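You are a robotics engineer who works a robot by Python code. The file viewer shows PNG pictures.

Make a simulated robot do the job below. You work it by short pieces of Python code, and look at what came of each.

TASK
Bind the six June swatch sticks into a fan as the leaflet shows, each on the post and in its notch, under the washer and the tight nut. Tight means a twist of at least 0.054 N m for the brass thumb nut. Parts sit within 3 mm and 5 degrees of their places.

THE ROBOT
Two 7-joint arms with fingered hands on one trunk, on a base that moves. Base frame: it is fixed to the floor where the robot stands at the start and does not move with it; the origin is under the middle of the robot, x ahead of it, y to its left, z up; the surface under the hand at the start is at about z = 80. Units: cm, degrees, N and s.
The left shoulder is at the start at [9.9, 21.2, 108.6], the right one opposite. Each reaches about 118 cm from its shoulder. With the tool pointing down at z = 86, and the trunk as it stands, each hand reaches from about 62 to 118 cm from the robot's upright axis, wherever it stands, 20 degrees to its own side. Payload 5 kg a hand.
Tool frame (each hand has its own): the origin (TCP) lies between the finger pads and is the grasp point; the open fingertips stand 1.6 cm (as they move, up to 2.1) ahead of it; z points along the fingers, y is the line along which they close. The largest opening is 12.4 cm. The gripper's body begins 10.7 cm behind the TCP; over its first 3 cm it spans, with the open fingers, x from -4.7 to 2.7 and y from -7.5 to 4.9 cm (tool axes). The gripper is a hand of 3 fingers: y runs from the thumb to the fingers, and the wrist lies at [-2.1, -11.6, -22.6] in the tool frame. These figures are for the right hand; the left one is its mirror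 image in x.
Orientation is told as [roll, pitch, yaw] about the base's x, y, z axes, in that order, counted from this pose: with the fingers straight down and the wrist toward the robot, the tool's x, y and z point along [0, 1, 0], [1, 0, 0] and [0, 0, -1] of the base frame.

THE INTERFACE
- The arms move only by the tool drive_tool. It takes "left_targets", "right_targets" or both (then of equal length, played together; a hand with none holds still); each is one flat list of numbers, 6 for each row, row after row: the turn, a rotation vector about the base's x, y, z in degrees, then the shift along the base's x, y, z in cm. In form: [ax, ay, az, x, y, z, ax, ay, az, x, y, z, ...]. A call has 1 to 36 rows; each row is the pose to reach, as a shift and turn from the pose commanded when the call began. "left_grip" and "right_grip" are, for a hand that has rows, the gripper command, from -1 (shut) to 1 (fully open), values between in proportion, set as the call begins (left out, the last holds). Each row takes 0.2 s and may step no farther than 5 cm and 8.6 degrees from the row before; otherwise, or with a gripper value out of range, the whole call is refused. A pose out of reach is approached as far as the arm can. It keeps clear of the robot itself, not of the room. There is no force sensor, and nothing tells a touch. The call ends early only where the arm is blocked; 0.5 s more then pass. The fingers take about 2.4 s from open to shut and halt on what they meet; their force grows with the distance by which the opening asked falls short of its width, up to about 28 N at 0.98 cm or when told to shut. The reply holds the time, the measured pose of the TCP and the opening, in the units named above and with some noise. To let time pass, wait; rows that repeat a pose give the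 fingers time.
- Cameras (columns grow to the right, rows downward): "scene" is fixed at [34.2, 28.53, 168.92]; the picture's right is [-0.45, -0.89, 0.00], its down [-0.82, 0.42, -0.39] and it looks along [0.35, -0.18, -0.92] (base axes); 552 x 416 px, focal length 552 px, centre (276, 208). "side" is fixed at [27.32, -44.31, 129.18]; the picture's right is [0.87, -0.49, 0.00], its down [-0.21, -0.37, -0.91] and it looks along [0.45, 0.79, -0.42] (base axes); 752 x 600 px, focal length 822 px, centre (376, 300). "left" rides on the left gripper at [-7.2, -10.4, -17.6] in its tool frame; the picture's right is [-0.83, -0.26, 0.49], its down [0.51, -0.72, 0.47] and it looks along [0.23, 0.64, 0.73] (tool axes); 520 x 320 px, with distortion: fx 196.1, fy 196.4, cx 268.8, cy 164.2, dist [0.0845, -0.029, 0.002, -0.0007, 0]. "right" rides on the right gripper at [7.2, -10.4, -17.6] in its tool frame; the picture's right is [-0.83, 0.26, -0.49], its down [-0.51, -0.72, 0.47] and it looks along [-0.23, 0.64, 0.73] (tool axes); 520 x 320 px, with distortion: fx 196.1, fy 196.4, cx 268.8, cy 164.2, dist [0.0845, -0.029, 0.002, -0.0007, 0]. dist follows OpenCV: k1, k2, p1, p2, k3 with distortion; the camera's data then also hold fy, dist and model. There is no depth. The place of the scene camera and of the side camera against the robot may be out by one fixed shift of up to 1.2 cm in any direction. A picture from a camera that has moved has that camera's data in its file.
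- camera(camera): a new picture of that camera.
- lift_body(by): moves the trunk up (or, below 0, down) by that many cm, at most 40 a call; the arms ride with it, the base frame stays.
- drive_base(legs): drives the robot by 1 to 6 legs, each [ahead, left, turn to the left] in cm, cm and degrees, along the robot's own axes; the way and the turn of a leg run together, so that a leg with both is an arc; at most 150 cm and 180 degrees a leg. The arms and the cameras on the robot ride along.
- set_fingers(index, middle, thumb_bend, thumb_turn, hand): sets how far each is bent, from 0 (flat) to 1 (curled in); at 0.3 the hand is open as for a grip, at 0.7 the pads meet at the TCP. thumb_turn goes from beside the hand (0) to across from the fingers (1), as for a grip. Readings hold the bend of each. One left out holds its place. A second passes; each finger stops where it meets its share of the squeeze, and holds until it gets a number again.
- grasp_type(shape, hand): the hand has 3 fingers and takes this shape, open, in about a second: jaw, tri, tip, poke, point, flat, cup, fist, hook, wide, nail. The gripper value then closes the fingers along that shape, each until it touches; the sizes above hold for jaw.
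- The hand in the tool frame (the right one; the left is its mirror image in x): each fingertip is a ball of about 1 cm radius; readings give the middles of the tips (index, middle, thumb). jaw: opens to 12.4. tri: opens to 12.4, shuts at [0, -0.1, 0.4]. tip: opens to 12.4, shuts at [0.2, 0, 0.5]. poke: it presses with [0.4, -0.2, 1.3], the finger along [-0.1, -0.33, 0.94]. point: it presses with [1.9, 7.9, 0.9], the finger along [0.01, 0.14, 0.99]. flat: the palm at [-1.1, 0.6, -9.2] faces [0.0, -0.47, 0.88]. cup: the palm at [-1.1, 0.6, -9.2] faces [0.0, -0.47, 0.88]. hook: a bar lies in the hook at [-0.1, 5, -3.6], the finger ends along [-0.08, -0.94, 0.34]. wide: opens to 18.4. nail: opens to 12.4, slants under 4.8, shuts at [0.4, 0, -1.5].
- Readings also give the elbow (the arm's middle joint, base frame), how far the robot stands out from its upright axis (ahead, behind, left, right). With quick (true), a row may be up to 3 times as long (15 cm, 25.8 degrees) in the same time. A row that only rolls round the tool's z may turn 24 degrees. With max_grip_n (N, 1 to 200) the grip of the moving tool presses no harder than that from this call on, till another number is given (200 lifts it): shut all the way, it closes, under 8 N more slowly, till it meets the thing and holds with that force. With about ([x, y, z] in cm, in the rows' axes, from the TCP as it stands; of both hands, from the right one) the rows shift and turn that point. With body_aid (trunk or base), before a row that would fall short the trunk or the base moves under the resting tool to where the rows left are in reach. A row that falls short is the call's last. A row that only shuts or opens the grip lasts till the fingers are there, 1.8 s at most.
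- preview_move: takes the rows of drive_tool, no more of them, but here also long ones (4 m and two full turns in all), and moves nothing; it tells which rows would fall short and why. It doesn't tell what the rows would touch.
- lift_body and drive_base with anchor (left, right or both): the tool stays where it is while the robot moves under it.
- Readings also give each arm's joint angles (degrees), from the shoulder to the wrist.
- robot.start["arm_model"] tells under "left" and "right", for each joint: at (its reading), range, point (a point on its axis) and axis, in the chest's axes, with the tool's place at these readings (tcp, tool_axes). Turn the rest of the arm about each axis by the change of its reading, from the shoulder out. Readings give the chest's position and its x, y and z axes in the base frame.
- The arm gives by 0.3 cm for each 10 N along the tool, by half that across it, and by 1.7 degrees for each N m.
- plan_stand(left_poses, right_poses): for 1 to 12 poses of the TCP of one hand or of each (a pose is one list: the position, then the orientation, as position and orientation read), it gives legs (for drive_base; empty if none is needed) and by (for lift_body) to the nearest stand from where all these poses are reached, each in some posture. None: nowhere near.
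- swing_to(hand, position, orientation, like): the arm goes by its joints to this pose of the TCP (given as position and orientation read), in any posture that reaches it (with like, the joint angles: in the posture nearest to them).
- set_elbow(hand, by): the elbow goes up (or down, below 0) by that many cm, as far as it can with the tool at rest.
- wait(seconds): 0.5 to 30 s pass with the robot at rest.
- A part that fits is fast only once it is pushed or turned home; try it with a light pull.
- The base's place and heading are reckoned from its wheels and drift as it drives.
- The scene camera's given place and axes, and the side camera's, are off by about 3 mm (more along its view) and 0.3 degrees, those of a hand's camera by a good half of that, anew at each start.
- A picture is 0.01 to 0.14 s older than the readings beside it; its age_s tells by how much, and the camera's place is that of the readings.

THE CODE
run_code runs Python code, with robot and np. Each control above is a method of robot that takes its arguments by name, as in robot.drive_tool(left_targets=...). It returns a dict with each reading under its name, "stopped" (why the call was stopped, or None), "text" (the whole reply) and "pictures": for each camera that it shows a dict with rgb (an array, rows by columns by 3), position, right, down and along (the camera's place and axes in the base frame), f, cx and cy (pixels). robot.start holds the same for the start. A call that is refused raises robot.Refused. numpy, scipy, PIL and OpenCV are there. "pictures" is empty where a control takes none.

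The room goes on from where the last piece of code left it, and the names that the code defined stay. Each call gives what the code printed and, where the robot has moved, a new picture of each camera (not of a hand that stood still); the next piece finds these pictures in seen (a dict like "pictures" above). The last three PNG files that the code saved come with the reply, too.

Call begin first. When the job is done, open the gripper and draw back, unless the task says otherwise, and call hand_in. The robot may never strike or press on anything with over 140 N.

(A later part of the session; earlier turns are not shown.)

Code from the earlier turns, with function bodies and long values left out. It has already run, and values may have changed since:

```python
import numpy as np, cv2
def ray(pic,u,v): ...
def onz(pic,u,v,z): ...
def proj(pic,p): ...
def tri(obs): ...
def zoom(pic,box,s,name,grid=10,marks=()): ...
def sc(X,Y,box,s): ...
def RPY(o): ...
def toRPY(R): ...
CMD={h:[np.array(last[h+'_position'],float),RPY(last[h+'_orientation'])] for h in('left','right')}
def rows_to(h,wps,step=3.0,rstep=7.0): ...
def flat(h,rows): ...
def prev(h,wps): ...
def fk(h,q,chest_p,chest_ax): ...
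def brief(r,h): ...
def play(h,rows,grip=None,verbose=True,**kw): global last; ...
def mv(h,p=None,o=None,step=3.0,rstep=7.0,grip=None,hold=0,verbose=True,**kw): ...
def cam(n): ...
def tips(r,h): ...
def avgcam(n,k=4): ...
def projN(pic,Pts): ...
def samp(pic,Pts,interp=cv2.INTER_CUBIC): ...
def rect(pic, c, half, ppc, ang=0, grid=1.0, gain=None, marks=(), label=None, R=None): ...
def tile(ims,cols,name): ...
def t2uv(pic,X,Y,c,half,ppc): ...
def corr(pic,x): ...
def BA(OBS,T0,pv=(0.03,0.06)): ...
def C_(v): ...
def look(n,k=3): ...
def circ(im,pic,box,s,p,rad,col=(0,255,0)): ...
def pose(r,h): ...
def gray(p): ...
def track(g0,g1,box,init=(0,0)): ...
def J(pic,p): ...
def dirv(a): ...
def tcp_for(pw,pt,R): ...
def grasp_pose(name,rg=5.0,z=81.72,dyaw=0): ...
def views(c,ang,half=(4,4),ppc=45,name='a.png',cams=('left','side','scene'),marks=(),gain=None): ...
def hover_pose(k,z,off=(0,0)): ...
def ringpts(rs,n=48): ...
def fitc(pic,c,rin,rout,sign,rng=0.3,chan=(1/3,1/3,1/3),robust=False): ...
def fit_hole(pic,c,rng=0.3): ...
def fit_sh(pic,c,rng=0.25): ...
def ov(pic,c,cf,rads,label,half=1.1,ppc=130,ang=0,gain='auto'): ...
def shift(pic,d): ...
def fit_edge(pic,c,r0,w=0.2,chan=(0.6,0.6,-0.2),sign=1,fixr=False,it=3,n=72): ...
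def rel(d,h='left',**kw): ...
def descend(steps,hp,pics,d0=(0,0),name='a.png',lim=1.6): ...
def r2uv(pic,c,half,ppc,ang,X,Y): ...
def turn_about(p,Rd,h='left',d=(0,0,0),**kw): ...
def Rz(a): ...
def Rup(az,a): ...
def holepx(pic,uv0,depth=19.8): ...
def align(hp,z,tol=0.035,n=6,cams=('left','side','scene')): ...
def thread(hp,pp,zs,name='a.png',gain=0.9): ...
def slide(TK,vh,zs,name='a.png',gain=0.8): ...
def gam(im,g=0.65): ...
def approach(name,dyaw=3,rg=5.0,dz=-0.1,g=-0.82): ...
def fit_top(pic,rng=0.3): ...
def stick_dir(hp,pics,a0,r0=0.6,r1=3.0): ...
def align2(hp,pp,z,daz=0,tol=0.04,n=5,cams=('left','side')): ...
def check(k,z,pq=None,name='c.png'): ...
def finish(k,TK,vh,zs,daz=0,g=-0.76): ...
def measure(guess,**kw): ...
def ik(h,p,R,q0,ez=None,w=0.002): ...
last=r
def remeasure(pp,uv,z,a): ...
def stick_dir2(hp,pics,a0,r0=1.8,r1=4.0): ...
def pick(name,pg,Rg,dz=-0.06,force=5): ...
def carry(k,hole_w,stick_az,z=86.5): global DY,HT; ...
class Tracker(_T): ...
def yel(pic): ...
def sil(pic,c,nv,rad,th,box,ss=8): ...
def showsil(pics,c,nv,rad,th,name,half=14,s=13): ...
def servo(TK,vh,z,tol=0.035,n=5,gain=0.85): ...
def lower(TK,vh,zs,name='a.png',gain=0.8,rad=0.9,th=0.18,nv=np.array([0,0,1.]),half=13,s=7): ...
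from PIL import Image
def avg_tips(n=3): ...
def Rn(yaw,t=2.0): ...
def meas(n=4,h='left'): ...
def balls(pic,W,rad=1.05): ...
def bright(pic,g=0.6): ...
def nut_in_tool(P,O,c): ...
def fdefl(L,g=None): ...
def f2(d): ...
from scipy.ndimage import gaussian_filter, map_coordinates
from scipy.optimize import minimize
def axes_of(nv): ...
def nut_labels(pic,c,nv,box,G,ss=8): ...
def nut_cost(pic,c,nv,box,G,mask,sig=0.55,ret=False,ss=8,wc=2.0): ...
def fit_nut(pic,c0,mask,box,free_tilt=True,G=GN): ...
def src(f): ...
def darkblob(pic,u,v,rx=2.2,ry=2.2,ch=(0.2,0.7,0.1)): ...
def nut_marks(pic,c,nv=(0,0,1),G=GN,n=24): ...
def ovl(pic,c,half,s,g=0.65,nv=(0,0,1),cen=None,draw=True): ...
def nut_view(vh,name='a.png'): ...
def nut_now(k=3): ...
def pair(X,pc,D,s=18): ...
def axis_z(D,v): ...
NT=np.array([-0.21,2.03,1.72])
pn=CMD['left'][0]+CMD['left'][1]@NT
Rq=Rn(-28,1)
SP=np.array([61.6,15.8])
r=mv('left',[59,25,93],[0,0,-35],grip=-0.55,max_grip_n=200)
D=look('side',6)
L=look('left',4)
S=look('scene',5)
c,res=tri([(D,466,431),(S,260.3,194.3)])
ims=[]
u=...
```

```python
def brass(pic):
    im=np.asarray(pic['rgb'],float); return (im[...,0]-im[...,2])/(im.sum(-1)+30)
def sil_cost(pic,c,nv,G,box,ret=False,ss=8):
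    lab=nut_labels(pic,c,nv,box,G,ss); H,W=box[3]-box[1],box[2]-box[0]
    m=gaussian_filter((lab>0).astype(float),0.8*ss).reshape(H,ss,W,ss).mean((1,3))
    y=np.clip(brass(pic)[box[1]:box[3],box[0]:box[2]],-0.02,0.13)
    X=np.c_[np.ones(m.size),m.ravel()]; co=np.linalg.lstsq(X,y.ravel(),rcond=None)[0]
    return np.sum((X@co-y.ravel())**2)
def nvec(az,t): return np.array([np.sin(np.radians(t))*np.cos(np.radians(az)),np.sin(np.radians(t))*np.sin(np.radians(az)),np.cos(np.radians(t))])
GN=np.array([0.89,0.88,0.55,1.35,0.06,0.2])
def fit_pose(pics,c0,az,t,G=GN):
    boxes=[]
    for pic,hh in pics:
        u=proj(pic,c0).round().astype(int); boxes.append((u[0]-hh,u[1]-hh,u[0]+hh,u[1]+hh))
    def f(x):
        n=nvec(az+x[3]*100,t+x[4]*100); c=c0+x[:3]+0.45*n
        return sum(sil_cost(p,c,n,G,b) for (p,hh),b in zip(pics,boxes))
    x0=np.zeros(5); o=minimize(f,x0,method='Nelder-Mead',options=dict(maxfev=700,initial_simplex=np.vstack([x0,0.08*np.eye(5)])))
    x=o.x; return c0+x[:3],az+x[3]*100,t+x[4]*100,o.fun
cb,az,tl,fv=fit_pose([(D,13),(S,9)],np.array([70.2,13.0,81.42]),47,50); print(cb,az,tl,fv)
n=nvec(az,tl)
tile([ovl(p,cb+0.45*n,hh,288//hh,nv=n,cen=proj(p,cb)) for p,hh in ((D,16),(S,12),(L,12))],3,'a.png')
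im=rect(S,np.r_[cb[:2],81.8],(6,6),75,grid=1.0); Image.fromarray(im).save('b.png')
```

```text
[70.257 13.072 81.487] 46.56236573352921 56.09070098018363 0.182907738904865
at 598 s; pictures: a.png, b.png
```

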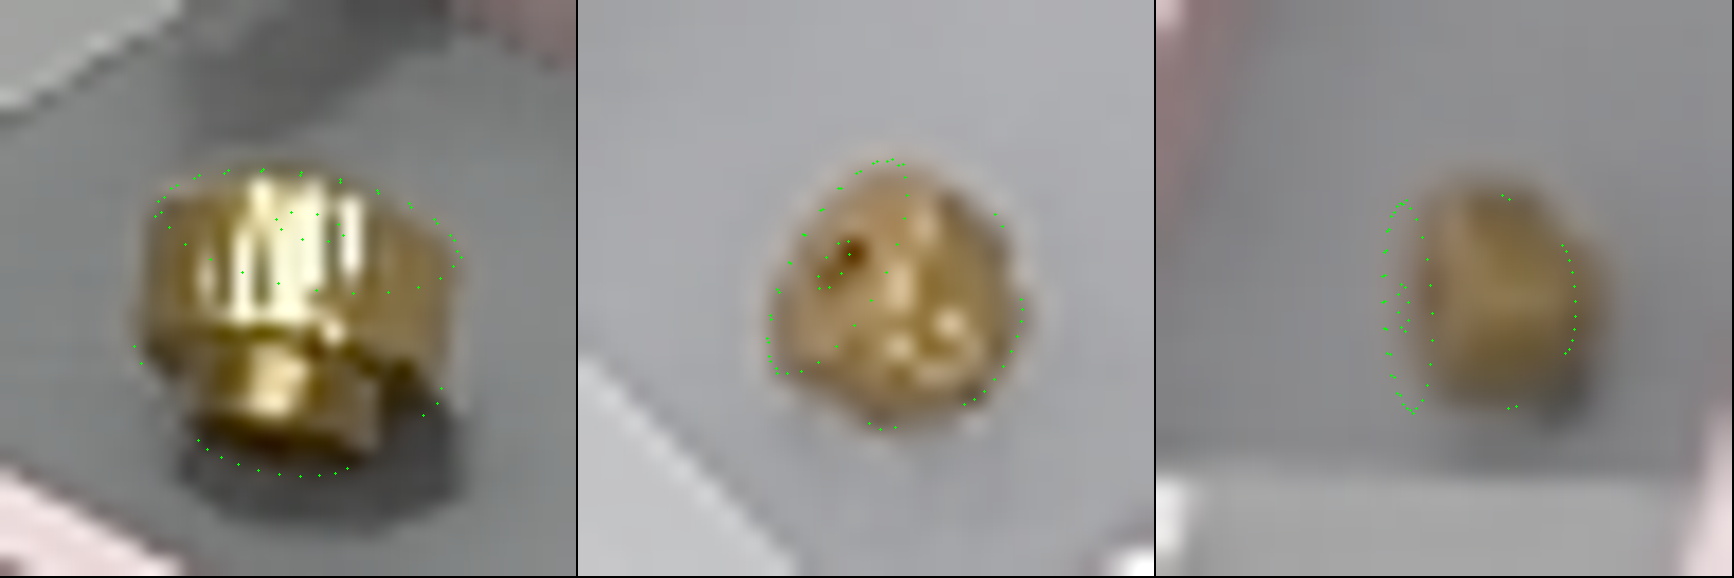

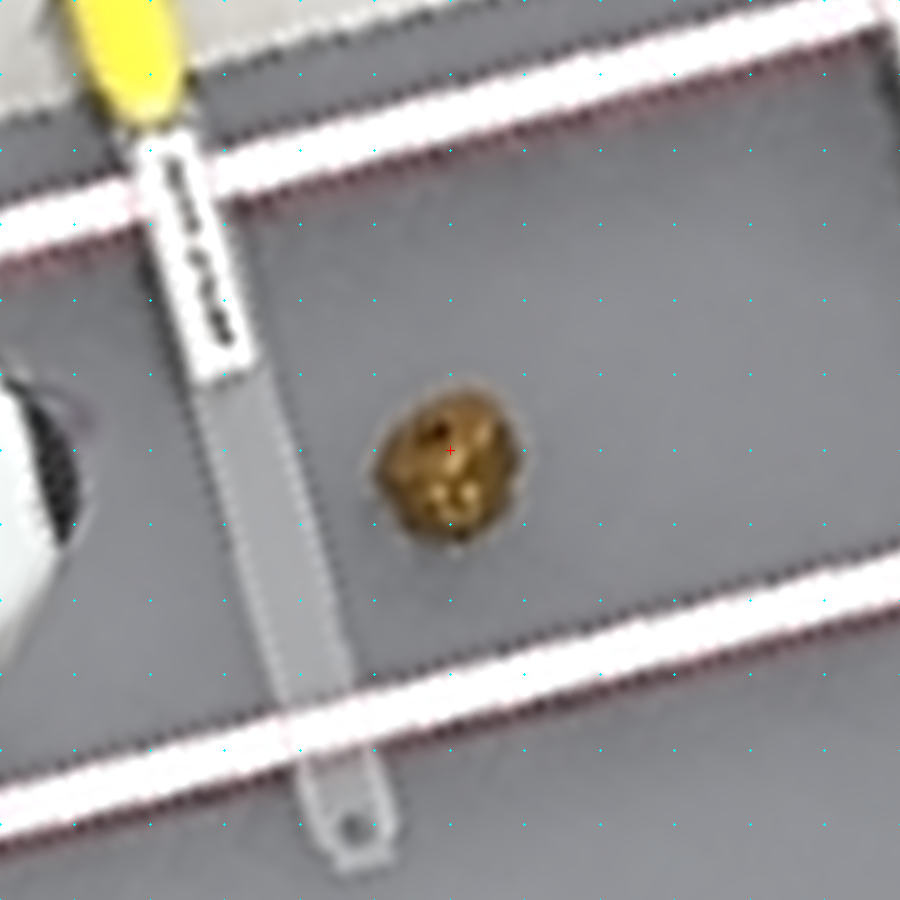

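```python
r=robot.grasp_type(shape='poke',hand='left'); r=robot.wait(seconds=1.0); print(r['left_fingertips'],r['left_bend'])
FT=np.array(r['left_fingertips'][0]); R0_=RPY([0,0,-5])
d47=dirv(46.6)
B0=cb+0.45*n+0.6*np.r_[-np.cos(np.radians(tl))*d47[:2],np.sin(np.radians(tl))]+0.95*n; print('ball at contact',B0)
st=B0+0.35*d47; st[2]=82.87
mv('left',tcp_for(st+[0,0,6],FT,R0_),R0_)
r=mv('left',tcp_for(st+[0,0,1.2],FT,R0_),R0_,step=1.0,hold=2)
P,O,T,W,r=meas(1); print(W,st)
D=look('side',4); L=look('left',3)
u=proj(D,cb); zoom(bright(D,0.65),(int(u[0])-30,int(u[1])-40,int(u[0])+30,int(u[1])+20),15,'a.png',grid=10,marks=balls(D,W[:1],0.95))
```

```text
[[-0.4, 0.15, 0.39], [1.35, -0.44, -5.63], [-0.81, -0.33, -4.98]] [0.7, 0.93, 1.0, 1.0]
ball at contact [70.826 13.673 82.766]
t=604.4 pos=[70.7, 14.28, 89.39] ori=[-0.1, 0.4, -4.9] w=0.0 bend=[0.71, 0.93, 1.0, 1.0] stop=None
t=606.0 pos=[70.77, 14.15, 84.5] ori=[-0.1, 0.3, -5.1] w=0.0 bend=[0.71, 0.93, 1.0, 1.0] stop=None
[[70.802 13.634 84.12 ]
 [70.472 15.541 90.14 ]
 [70.386 13.379 89.493]] [71.066 13.927 82.87 ]
at 609 s; pictures: scene, left, side, a.png
```

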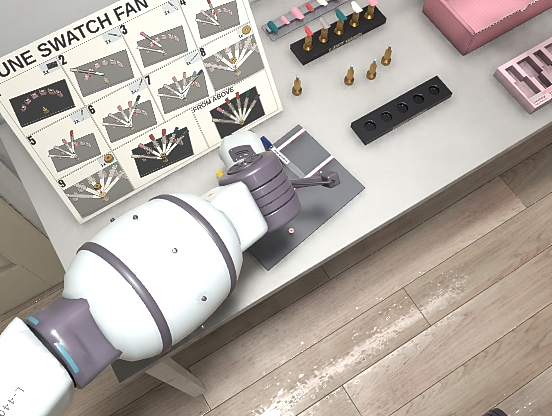

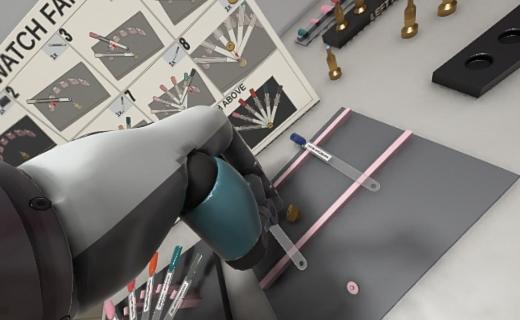

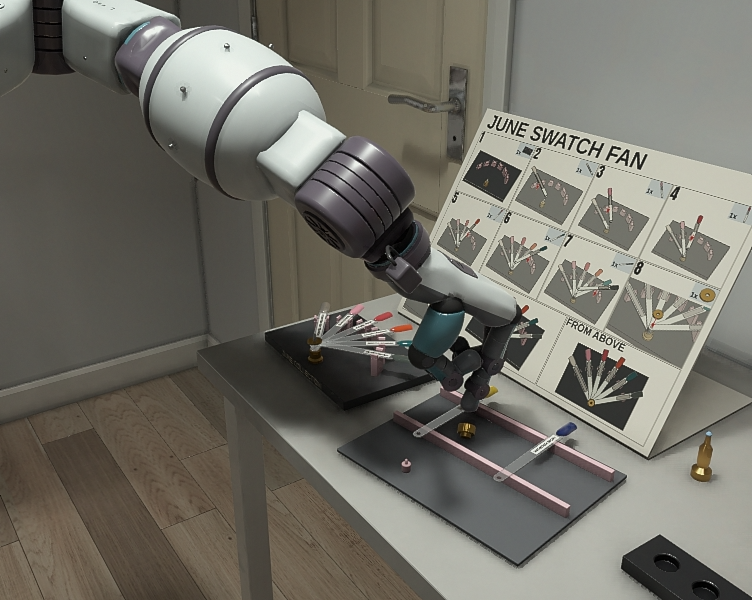

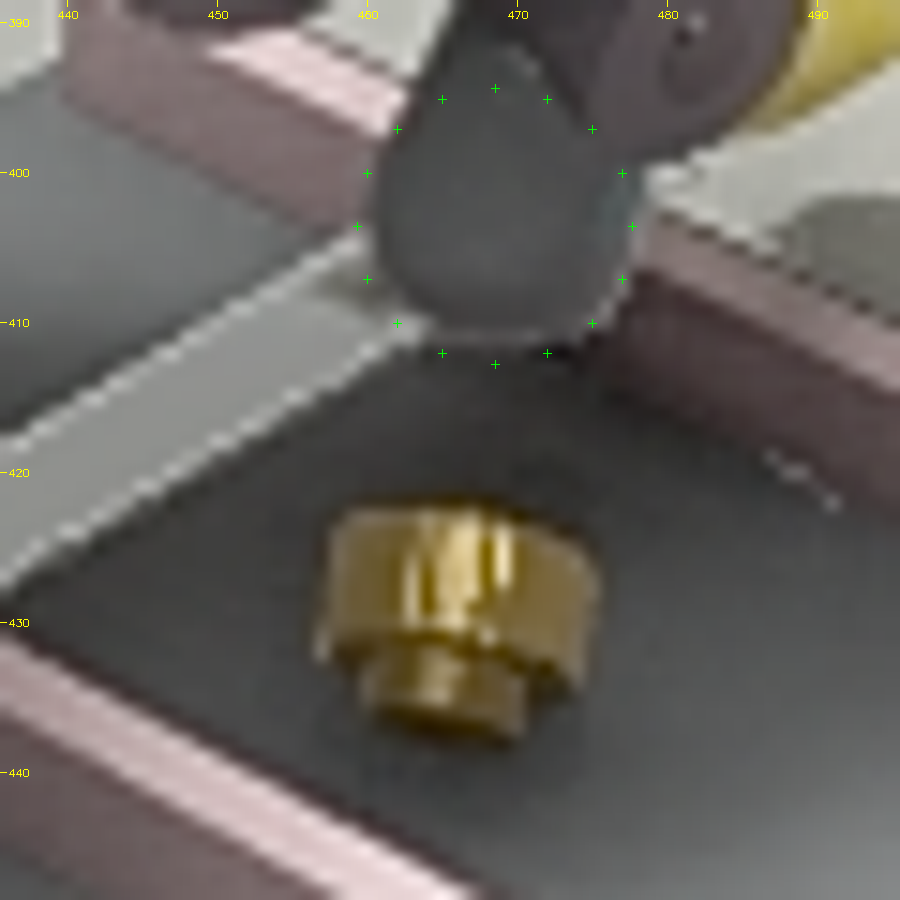

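```python
rel(np.r_[(st-W[0])[:2],0],step=0.3,verbose=False)
rel([0,0,-1.25],step=0.3,hold=1,verbose=False)
P,O,T,W,r=meas(1); print(W[0],st)
e=st-W[0]; e-=d47*(e@d47); 
if np.linalg.norm(e)>0.08: rel(e*0.8,step=0.2,verbose=False); P,O,T,W,r=meas(1); print(W[0])
ims=[]
def snap(c,hh=24,s=9,pic=None):
    D=look('side',2) if pic is None else pic; u=proj(D,c).round().astype(int); return zoom(bright(D,0.65),(u[0]-hh,u[1]-hh-4,u[0]+hh,u[1]+hh-4),s,None,grid=0)
ims.append(snap(cb))
for i in range(2):
    r=rel(-0.45*d47,step=0.08,verbose=False); print(tips(r,'left')[0]); ims.append(snap(cb))
tile(ims,3,'a.png')
```

```text
[71.112 13.874 82.79 ] [71.066 13.927 82.87 ]
[71.092 13.944 82.95 ]
[70.812 13.814 83.01 ]
[70.612 13.394 83.   ]
at 620 s; pictures: scene, left, side, a.png
```

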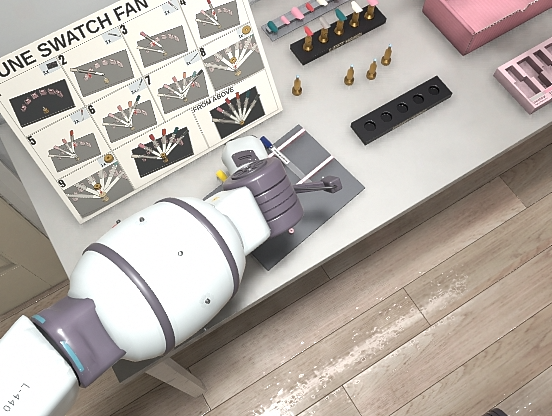

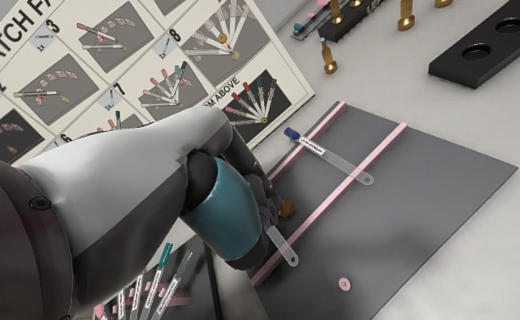

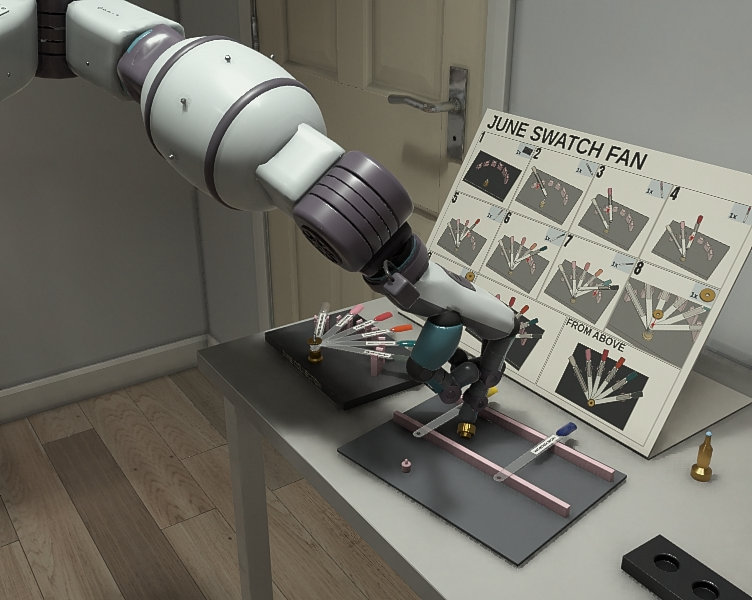

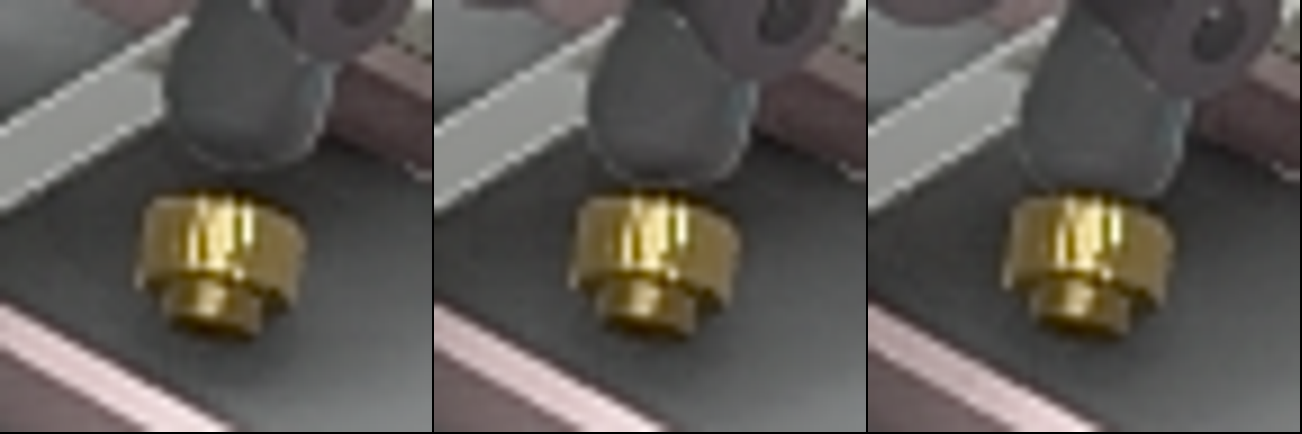

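```python
ims=[]
for i in range(3):
    r=rel(-0.35*d47+[0,0,-0.15 if i==0 else 0],step=0.08,verbose=False); print(tips(r,'left')[0]); ims.append(snap(cb))
tile(ims,3,'a.png')
```

```text
[70.462 13.274 82.79 ]
[70.182 12.914 82.88 ]
[69.941 12.675 83.   ]
at 627 s; pictures: scene, left, side, a.png
```

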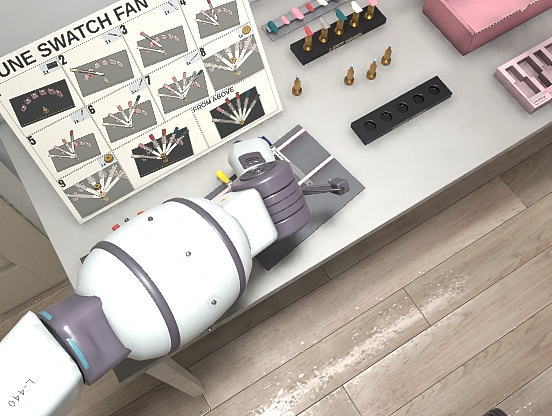

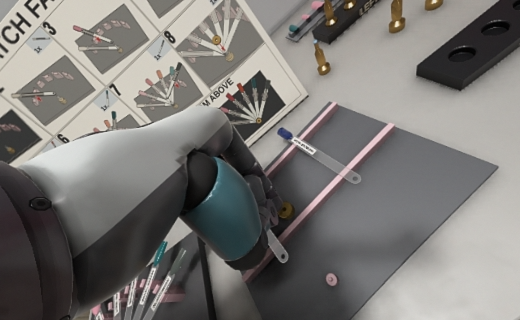

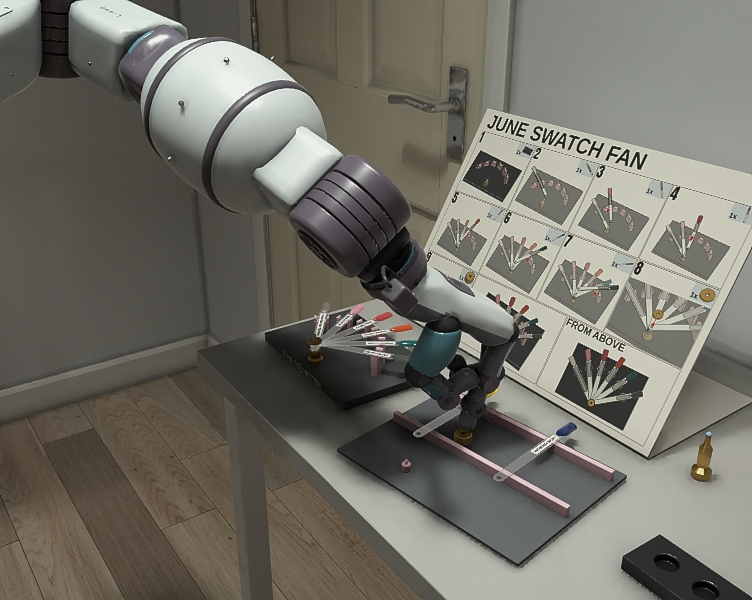

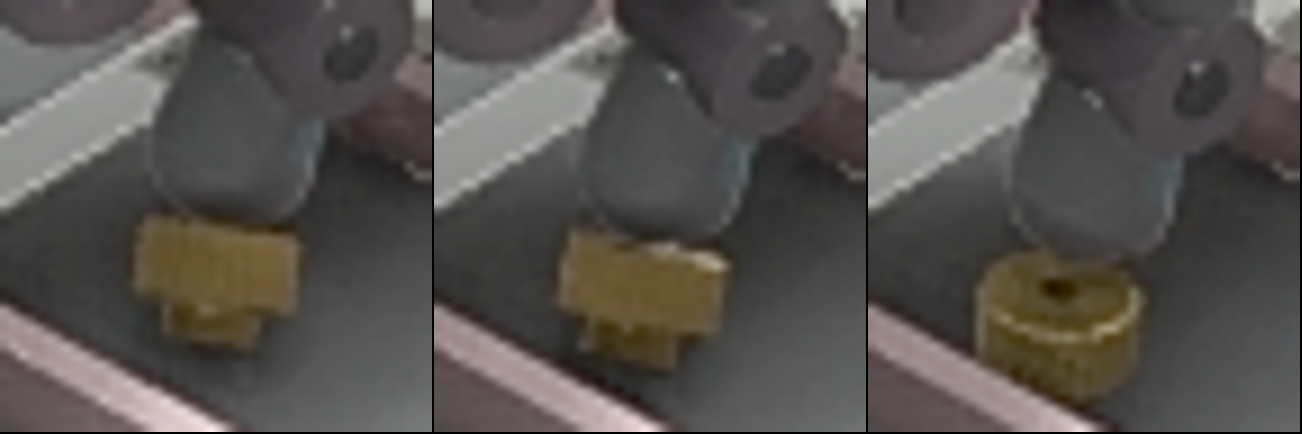

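```python
rel([0,0,4],step=1.0,verbose=False)
mv('left',[64,22,92],[0,0,-35])
D=look('side',5); S=look('scene',5)
def find_nut(D,S,c0):
    u=proj(D,c0); v=proj(S,c0)
    def mn(pic,u,h):
        im=gaussian_filter(np.asarray(pic['rgb'],float)[...,1],0.7); br=gaussian_filter(brass(pic),2.0)
        x0,y0=int(u[0])-h,int(u[1])-h; sub=im[y0:y0+2*h+1,x0:x0+2*h+1]-gaussian_filter(im,2.0)[y0:y0+2*h+1,x0:x0+2*h+1]
        sub=np.where(br[y0:y0+2*h+1,x0:x0+2*h+1]>0.85*br[y0:y0+2*h+1,x0:x0+2*h+1].max(),sub,99)
        j,i=np.unravel_index(sub.argmin(),sub.shape); return darkblob(pic,x0+i,y0+j,ry=1.8)[:2]
    a=mn(D,u,5); b=mn(S,v,4); X,res=tri([(D,*a),(S,*b)]); return X,np.round(res,2).tolist()
NUT,res=find_nut(D,S,np.array([69.4,12.2,81.87])); print(NUT,res)
Image.fromarray(rect(S,np.r_[NUT[:2],81.8],(6,6),75,grid=1.0)).save('b.png')
tile([ovl(D,NUT,16,18),ovl(S,NUT,12,24)],2,'a.png')
```

```text
t=632.1 pos=[64.0, 21.77, 92.2] ori=[-0.1, -0.3, -35.0] w=0.0 bend=[0.71, 0.93, 1.0, 1.0] stop=None
[69.233 12.234 81.892] [[-0.0, 0.0], [-0.0, -0.0]]
at 634 s; pictures: scene, left, side, b.png, a.png
```

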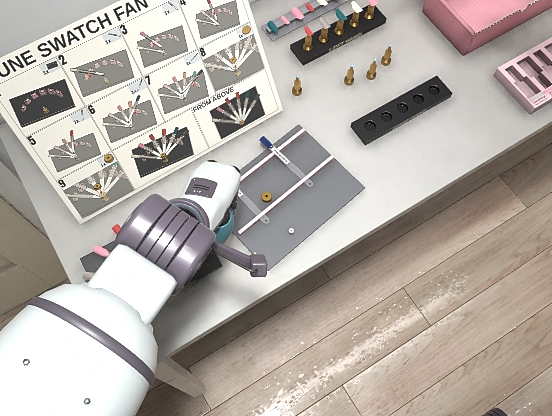

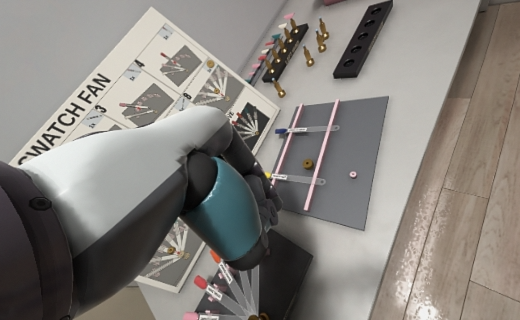

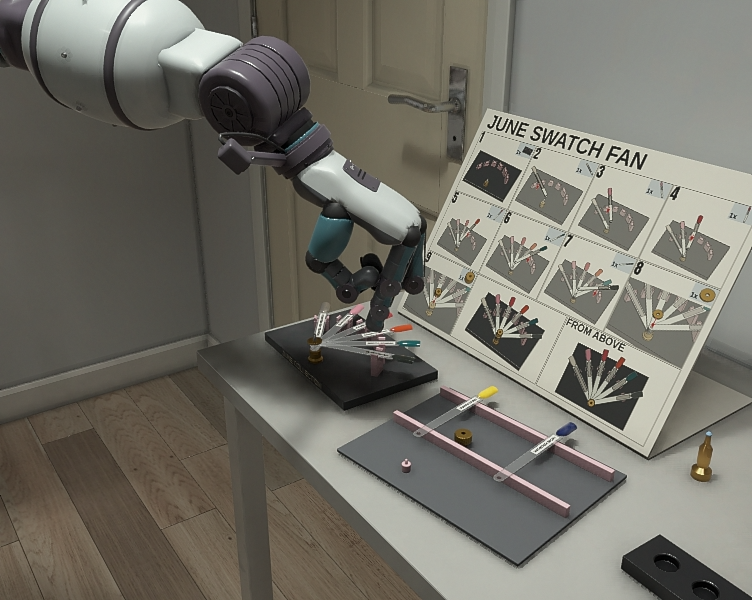

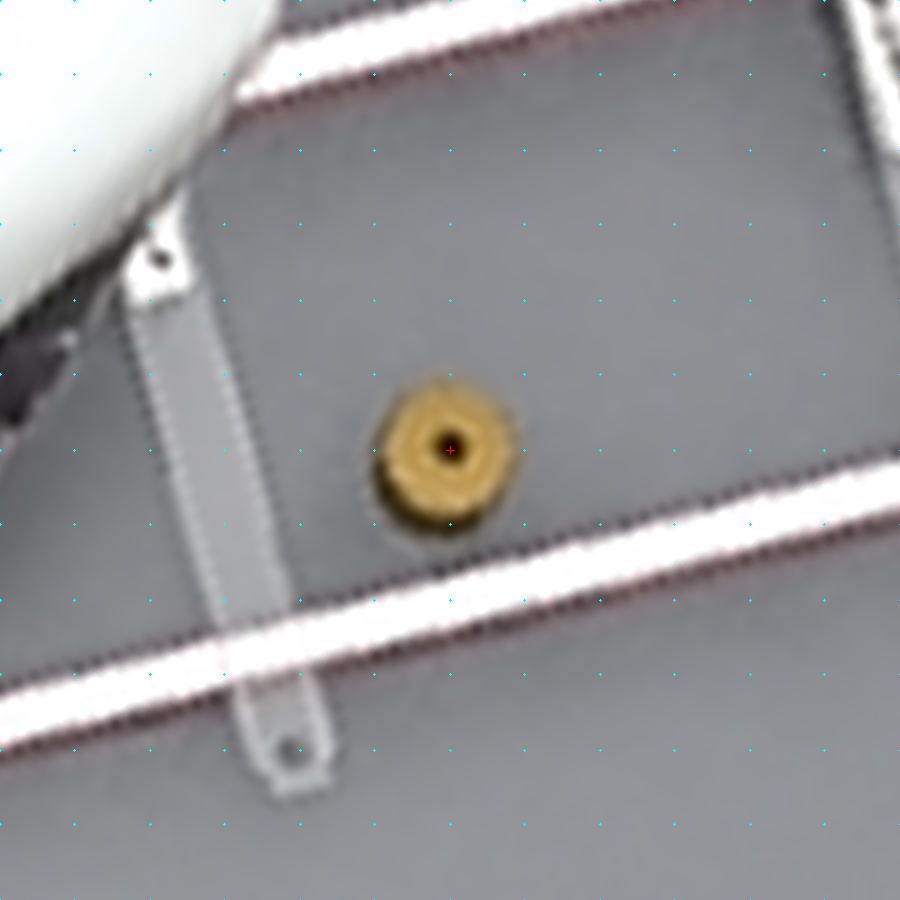

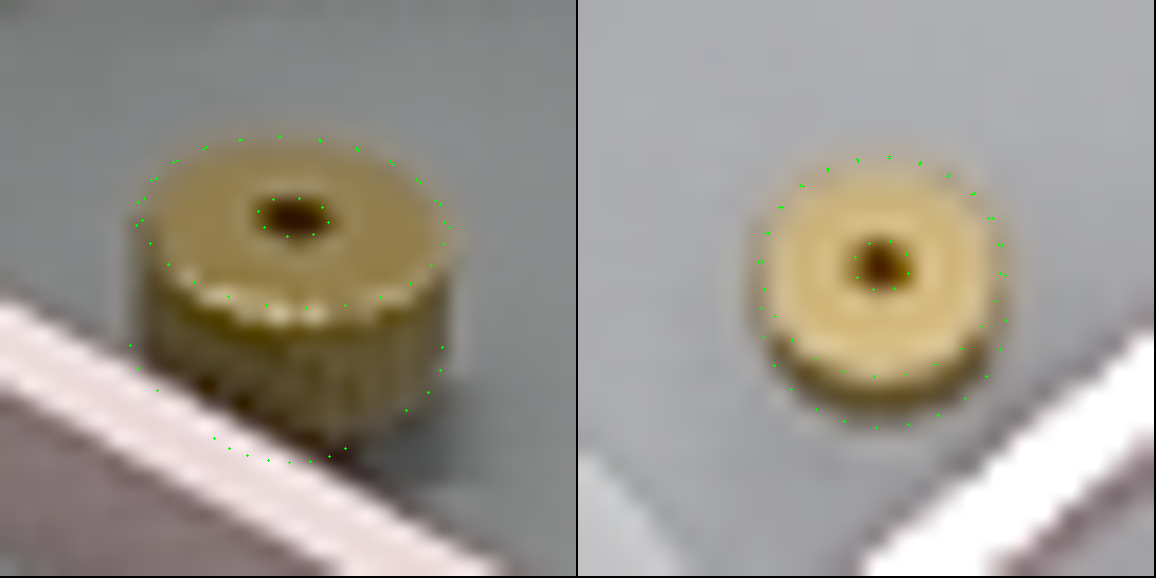

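```python
Rp=RPY([0,0,-112]); FT=np.array(last['left_fingertips'][0]); print(FT)
dp=dirv(-32); st=np.r_[NUT[:2],82.62]-1.75*dp
prev('left',[(tcp_for(st+[0,0,6],FT,Rp),Rp),(tcp_for(st,FT,Rp),Rp),(tcp_for(st+3*dp,FT,Rp),Rp)])
mv('left',tcp_for(st+[0,0,6],FT,Rp),Rp)
r=mv('left',tcp_for(st+[0,0,1.0],FT,Rp),Rp,step=1.0,hold=2)
w=tips(r,'left')[0]; print(w,st)
r=rel(np.r_[(st-w)[:2],0],step=0.3,verbose=False)
r=rel([0,0,-1.0],step=0.25,hold=1); w=tips(r,'left')[0]; print(w,st)
D=look('side',3); S=look('scene',3)
u=proj(D,NUT); zoom(bright(D,0.65),(int(u[0])-35,int(u[1])-35,int(u[0])+25,int(u[1])+20),15,'a.png',grid=10,marks=balls(D,[w],0.95))
Image.fromarray(rect(S,np.r_[NUT[:2],81.8],(6,6),75,grid=1.0)).save('b.png')
```

```text
[-0.41  0.08  0.35]
every row is in reach
left fingertips at the last pose, as now bent (base frame): [[70.3, 11.5, 82.6], [72.0, 11.3, 88.7], [70.1, 12.1, 88.0]]
t=639.0 pos=[68.05, 12.96, 89.06] ori=[-0.1, -0.1, -112.0] w=0.0 bend=[0.71, 0.93, 1.0, 1.0] stop=None
t=640.6 pos=[68.16, 12.98, 84.02] ori=[-0.2, -0.1, -111.9] w=0.0 bend=[0.71, 0.93, 1.0, 1.0] stop=None
[67.748 13.059 83.672] [67.748 13.162 82.62 ]
t=642.7 pos=[68.03, 13.04, 83.19] ori=[-0.1, -0.1, -111.9] w=0.0 bend=[0.71, 0.93, 1.0, 1.0] stop=None
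[67.465 13.245 82.761] [67.748 13.162 82.62 ]
at 644 s; pictures: scene, left, side, a.png, b.png
```

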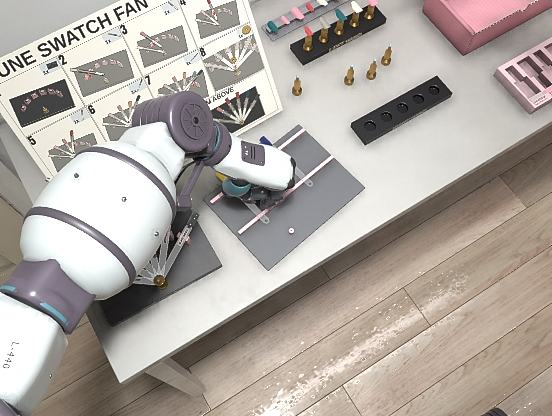

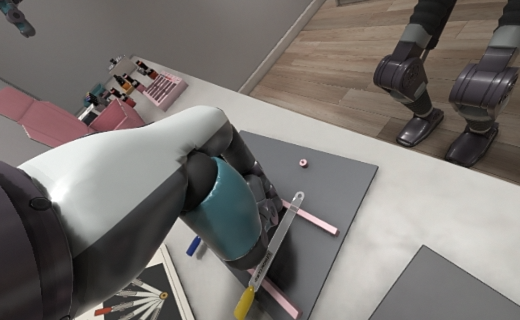

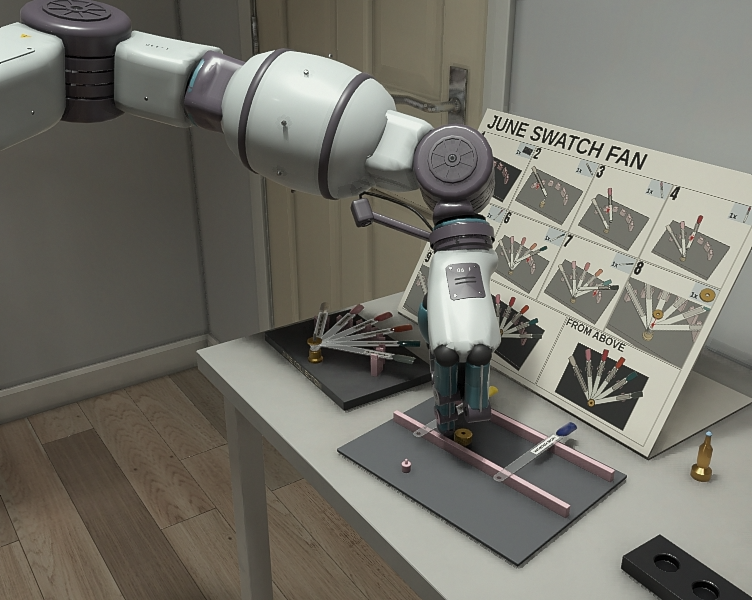

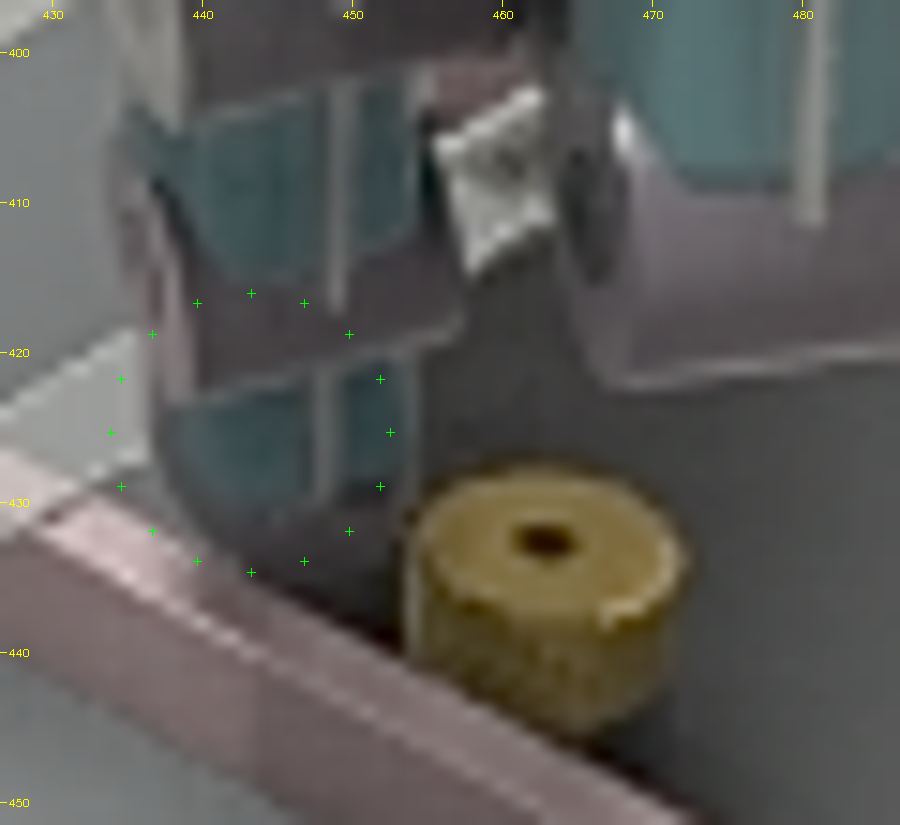

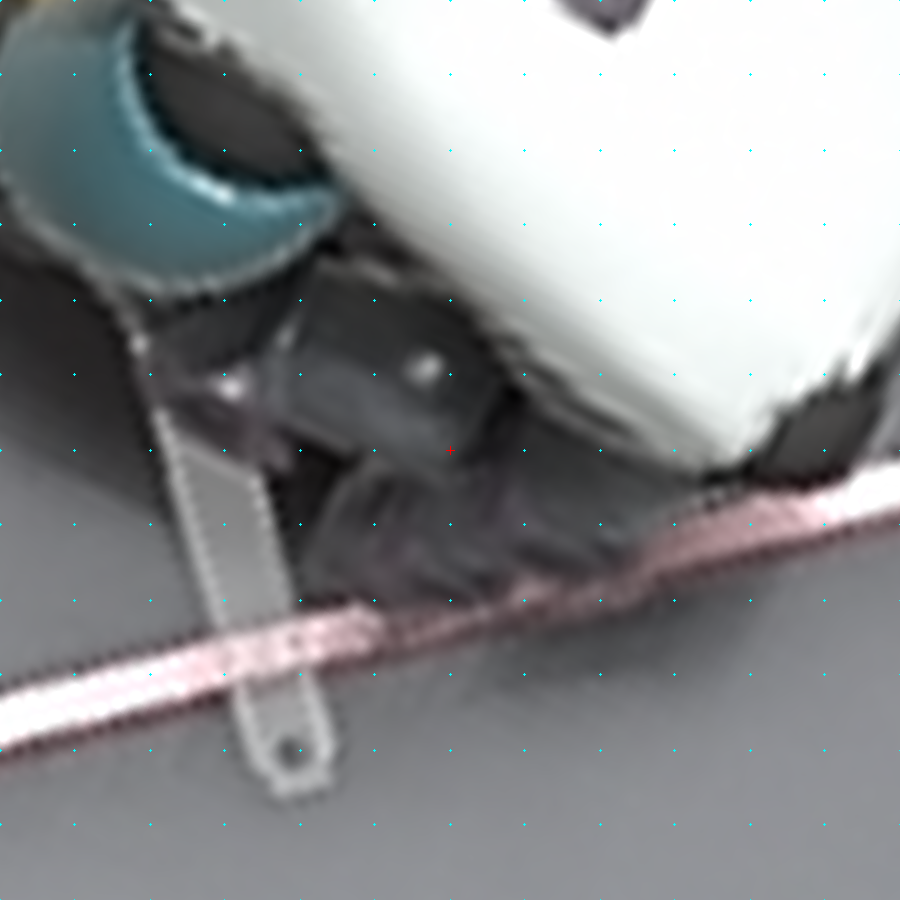

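```python
ims=[]
for i in range(3):
    r=rel(0.55*dp+[0,0,-0.15 if i==0 else 0],step=0.1,verbose=False); print(tips(r,'left')[0]); ims.append(snap(NUT+0.5*dp-[0,0,0.3],hh=26,s=8))
tile(ims,3,'a.png')
```

```text
[68.084 12.723 82.572]
[68.484 12.548 82.492]
[68.954 12.468 82.452]
at 652 s; pictures: scene, left, side, a.png
```

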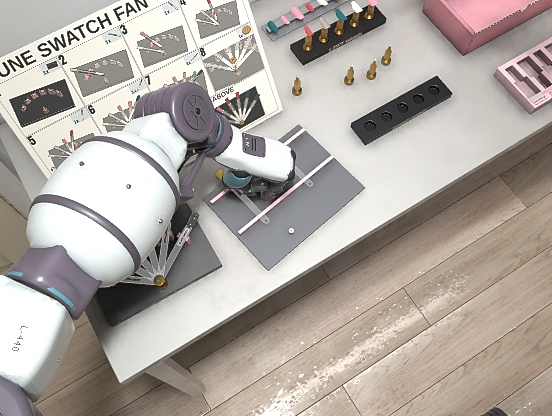

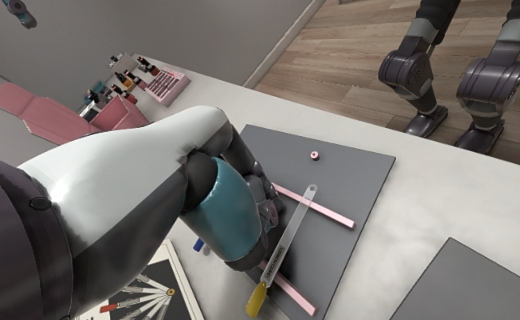

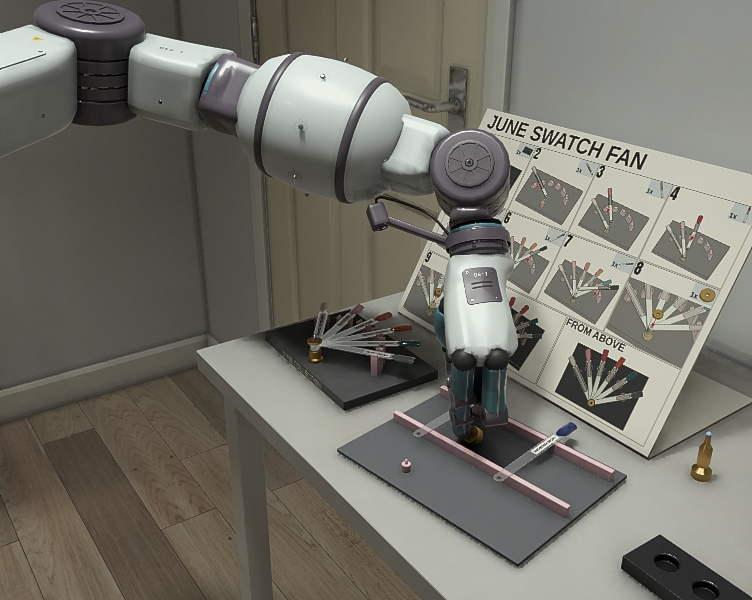

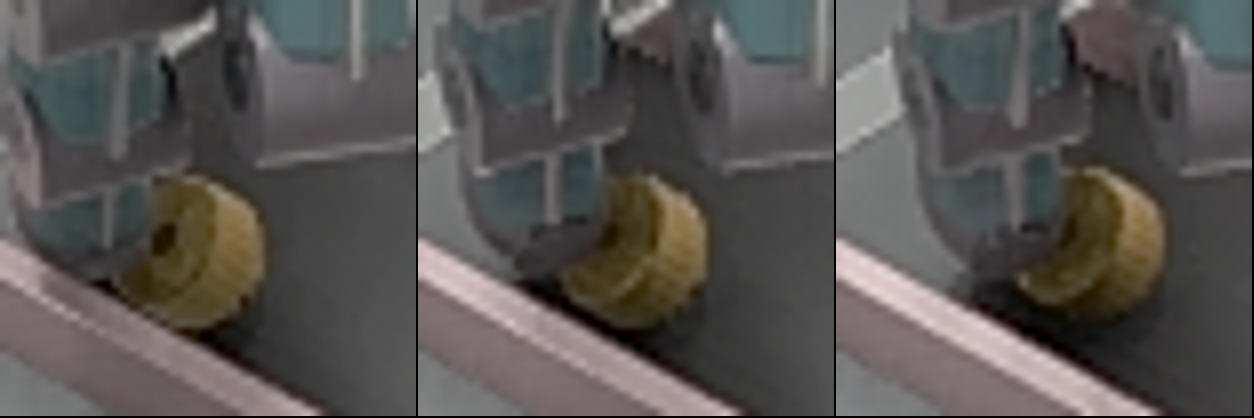

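```python
rel(-0.4*dp+[0,0,0.5],step=0.15,verbose=False)
rel([0,0,4],step=1.0,verbose=False)
mv('left',[65,24,92],[0,0,-60])
D=look('side',5); S=look('scene',5)
def blob(pic,c,h=16):
    u=proj(pic,c).round().astype(int); b=np.clip(brass(pic)[u[1]-h:u[1]+h,u[0]-h:u[0]+h]-0.06,0,0.06); yy,xx=np.mgrid[u[1]-h:u[1]+h,u[0]-h:u[0]+h]
    return (b*xx).sum()/b.sum(),(b*yy).sum()/b.sum()
c0,res=tri([(D,*blob(D,np.array([70.2,11.8,81.4]))),(S,*blob(S,np.array([70.2,11.8,81.4]),10))]); print(c0,res)
GN=np.array([0.9,0.86,0.54,1.3,0.06,0.2])
best=min((fit_pose([(D,13),(S,9)],c0,a,54,GN) for a in (150,185)),key=lambda x:x[3]); cb,az,tl,fv=best; print(best)
n=nvec(az,tl)
tile([ovl(p,cb+0.45*n,hh,288//hh,nv=n,cen=proj(p,cb)) for p,hh in ((D,16),(S,12))],2,'a.png')
Image.fromarray(rect(S,np.r_[cb[:2],81.8],(6,6),75,grid=1.0)).save('b.png')
```

```text
t=659.0 pos=[64.96, 23.99, 92.13] ori=[-0.1, 0.1, -60.0] w=0.0 bend=[0.71, 0.93, 1.0, 1.0] stop=None
[70.236 11.827 81.431] [array([-0.2,  0.1]), array([-0. , -0.1])]
(array([70.248, 11.818, 81.46 ]), np.float64(185.27504716729507), np.float64(52.8829572807413), np.float64(0.16730113537883656))
at 661 s; pictures: scene, left, side, a.png, b.png
```

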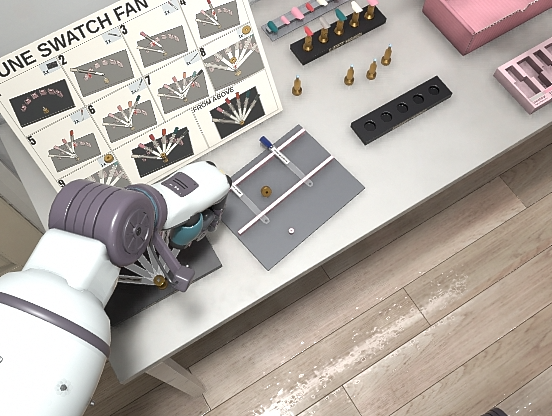

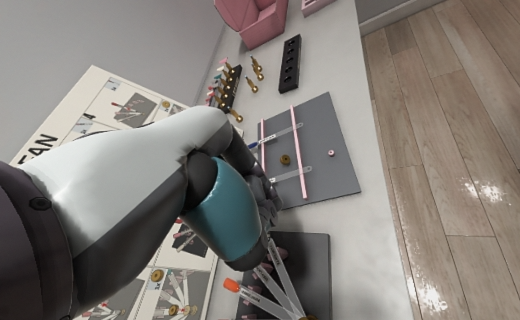

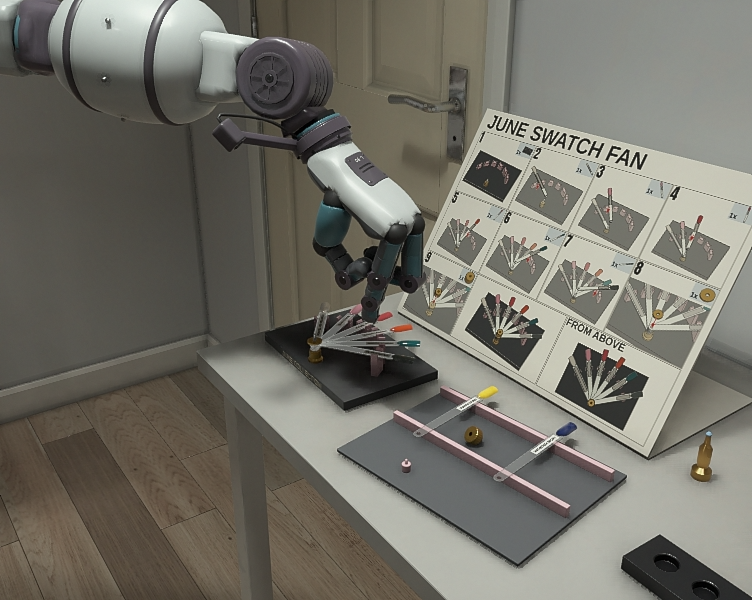

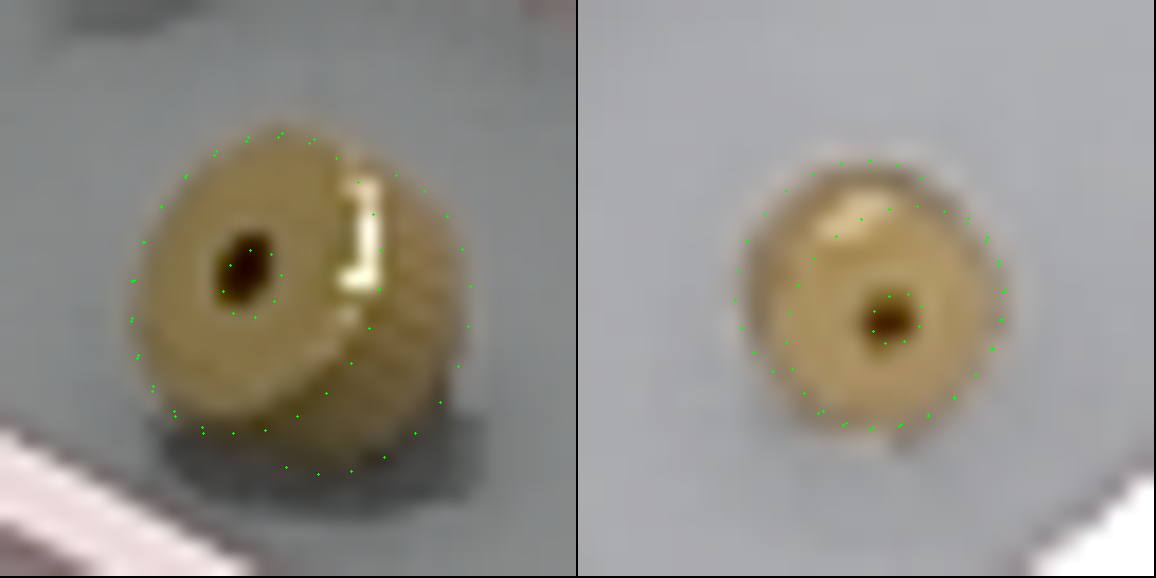

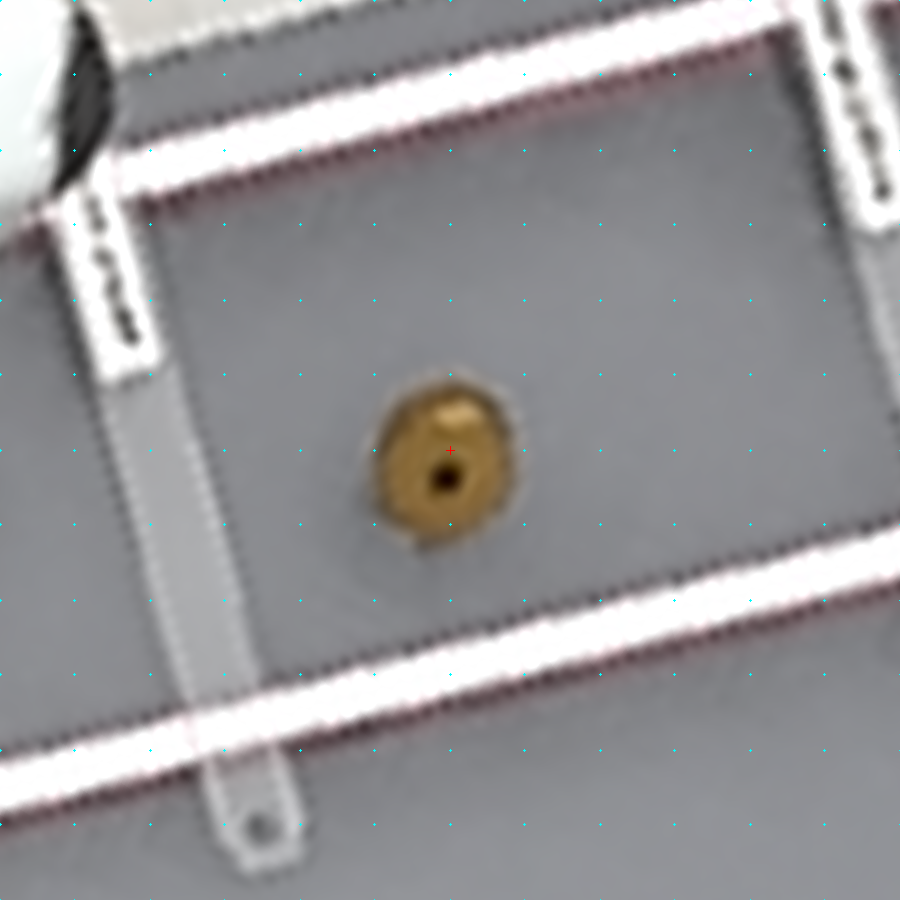

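```python
da=dirv(183); Rp=RPY([0,0,-92]); FT=np.array([-0.45,0.1,0.38])
B0=cb+0.45*n+0.6*np.r_[-np.cos(np.radians(tl))*da[:2],np.sin(np.radians(tl))]+0.95*n; print('ball at contact',B0)
st=B0+0.35*da; st[2]=82.87
mv('left',tcp_for(st+[0,0,5],FT,Rp),Rp,verbose=False)
r=mv('left',tcp_for(st+[0,0,1.2],FT,Rp),Rp,step=1.0,hold=2); w=tips(r,'left')[0]; print(w,st)
r=rel(np.r_[(st-w)[:2]*0.7,-1.2],step=0.25,hold=1); w=tips(r,'left')[0]; print(w,st)
D=look('side',3); S=look('scene',3)
u=proj(D,cb); zoom(bright(D,0.65),(int(u[0])-35,int(u[1])-35,int(u[0])+25,int(u[1])+20),15,'a.png',grid=10,marks=balls(D,[w],0.95))
Image.fromarray(rect(S,np.r_[cb[:2],82.3],(4,4),90,grid=1.0)).save('b.png')
```

```text
ball at contact [69.498 11.735 82.784]
t=665.8 pos=[69.5, 11.67, 84.52] ori=[0.1, 0.1, -91.8] w=0.0 bend=[0.71, 0.93, 1.0, 1.0] stop=None
[68.958 11.598 84.179] [69.149 11.716 82.87 ]
t=667.4 pos=[69.79, 11.76, 83.34] ori=[0.1, 0.1, -91.8] w=0.0 bend=[0.71, 0.93, 1.0, 1.0] stop=None
[69.248 11.688 82.999] [69.149 11.716 82.87 ]
at 669 s; pictures: scene, left, side, a.png, b.png
```

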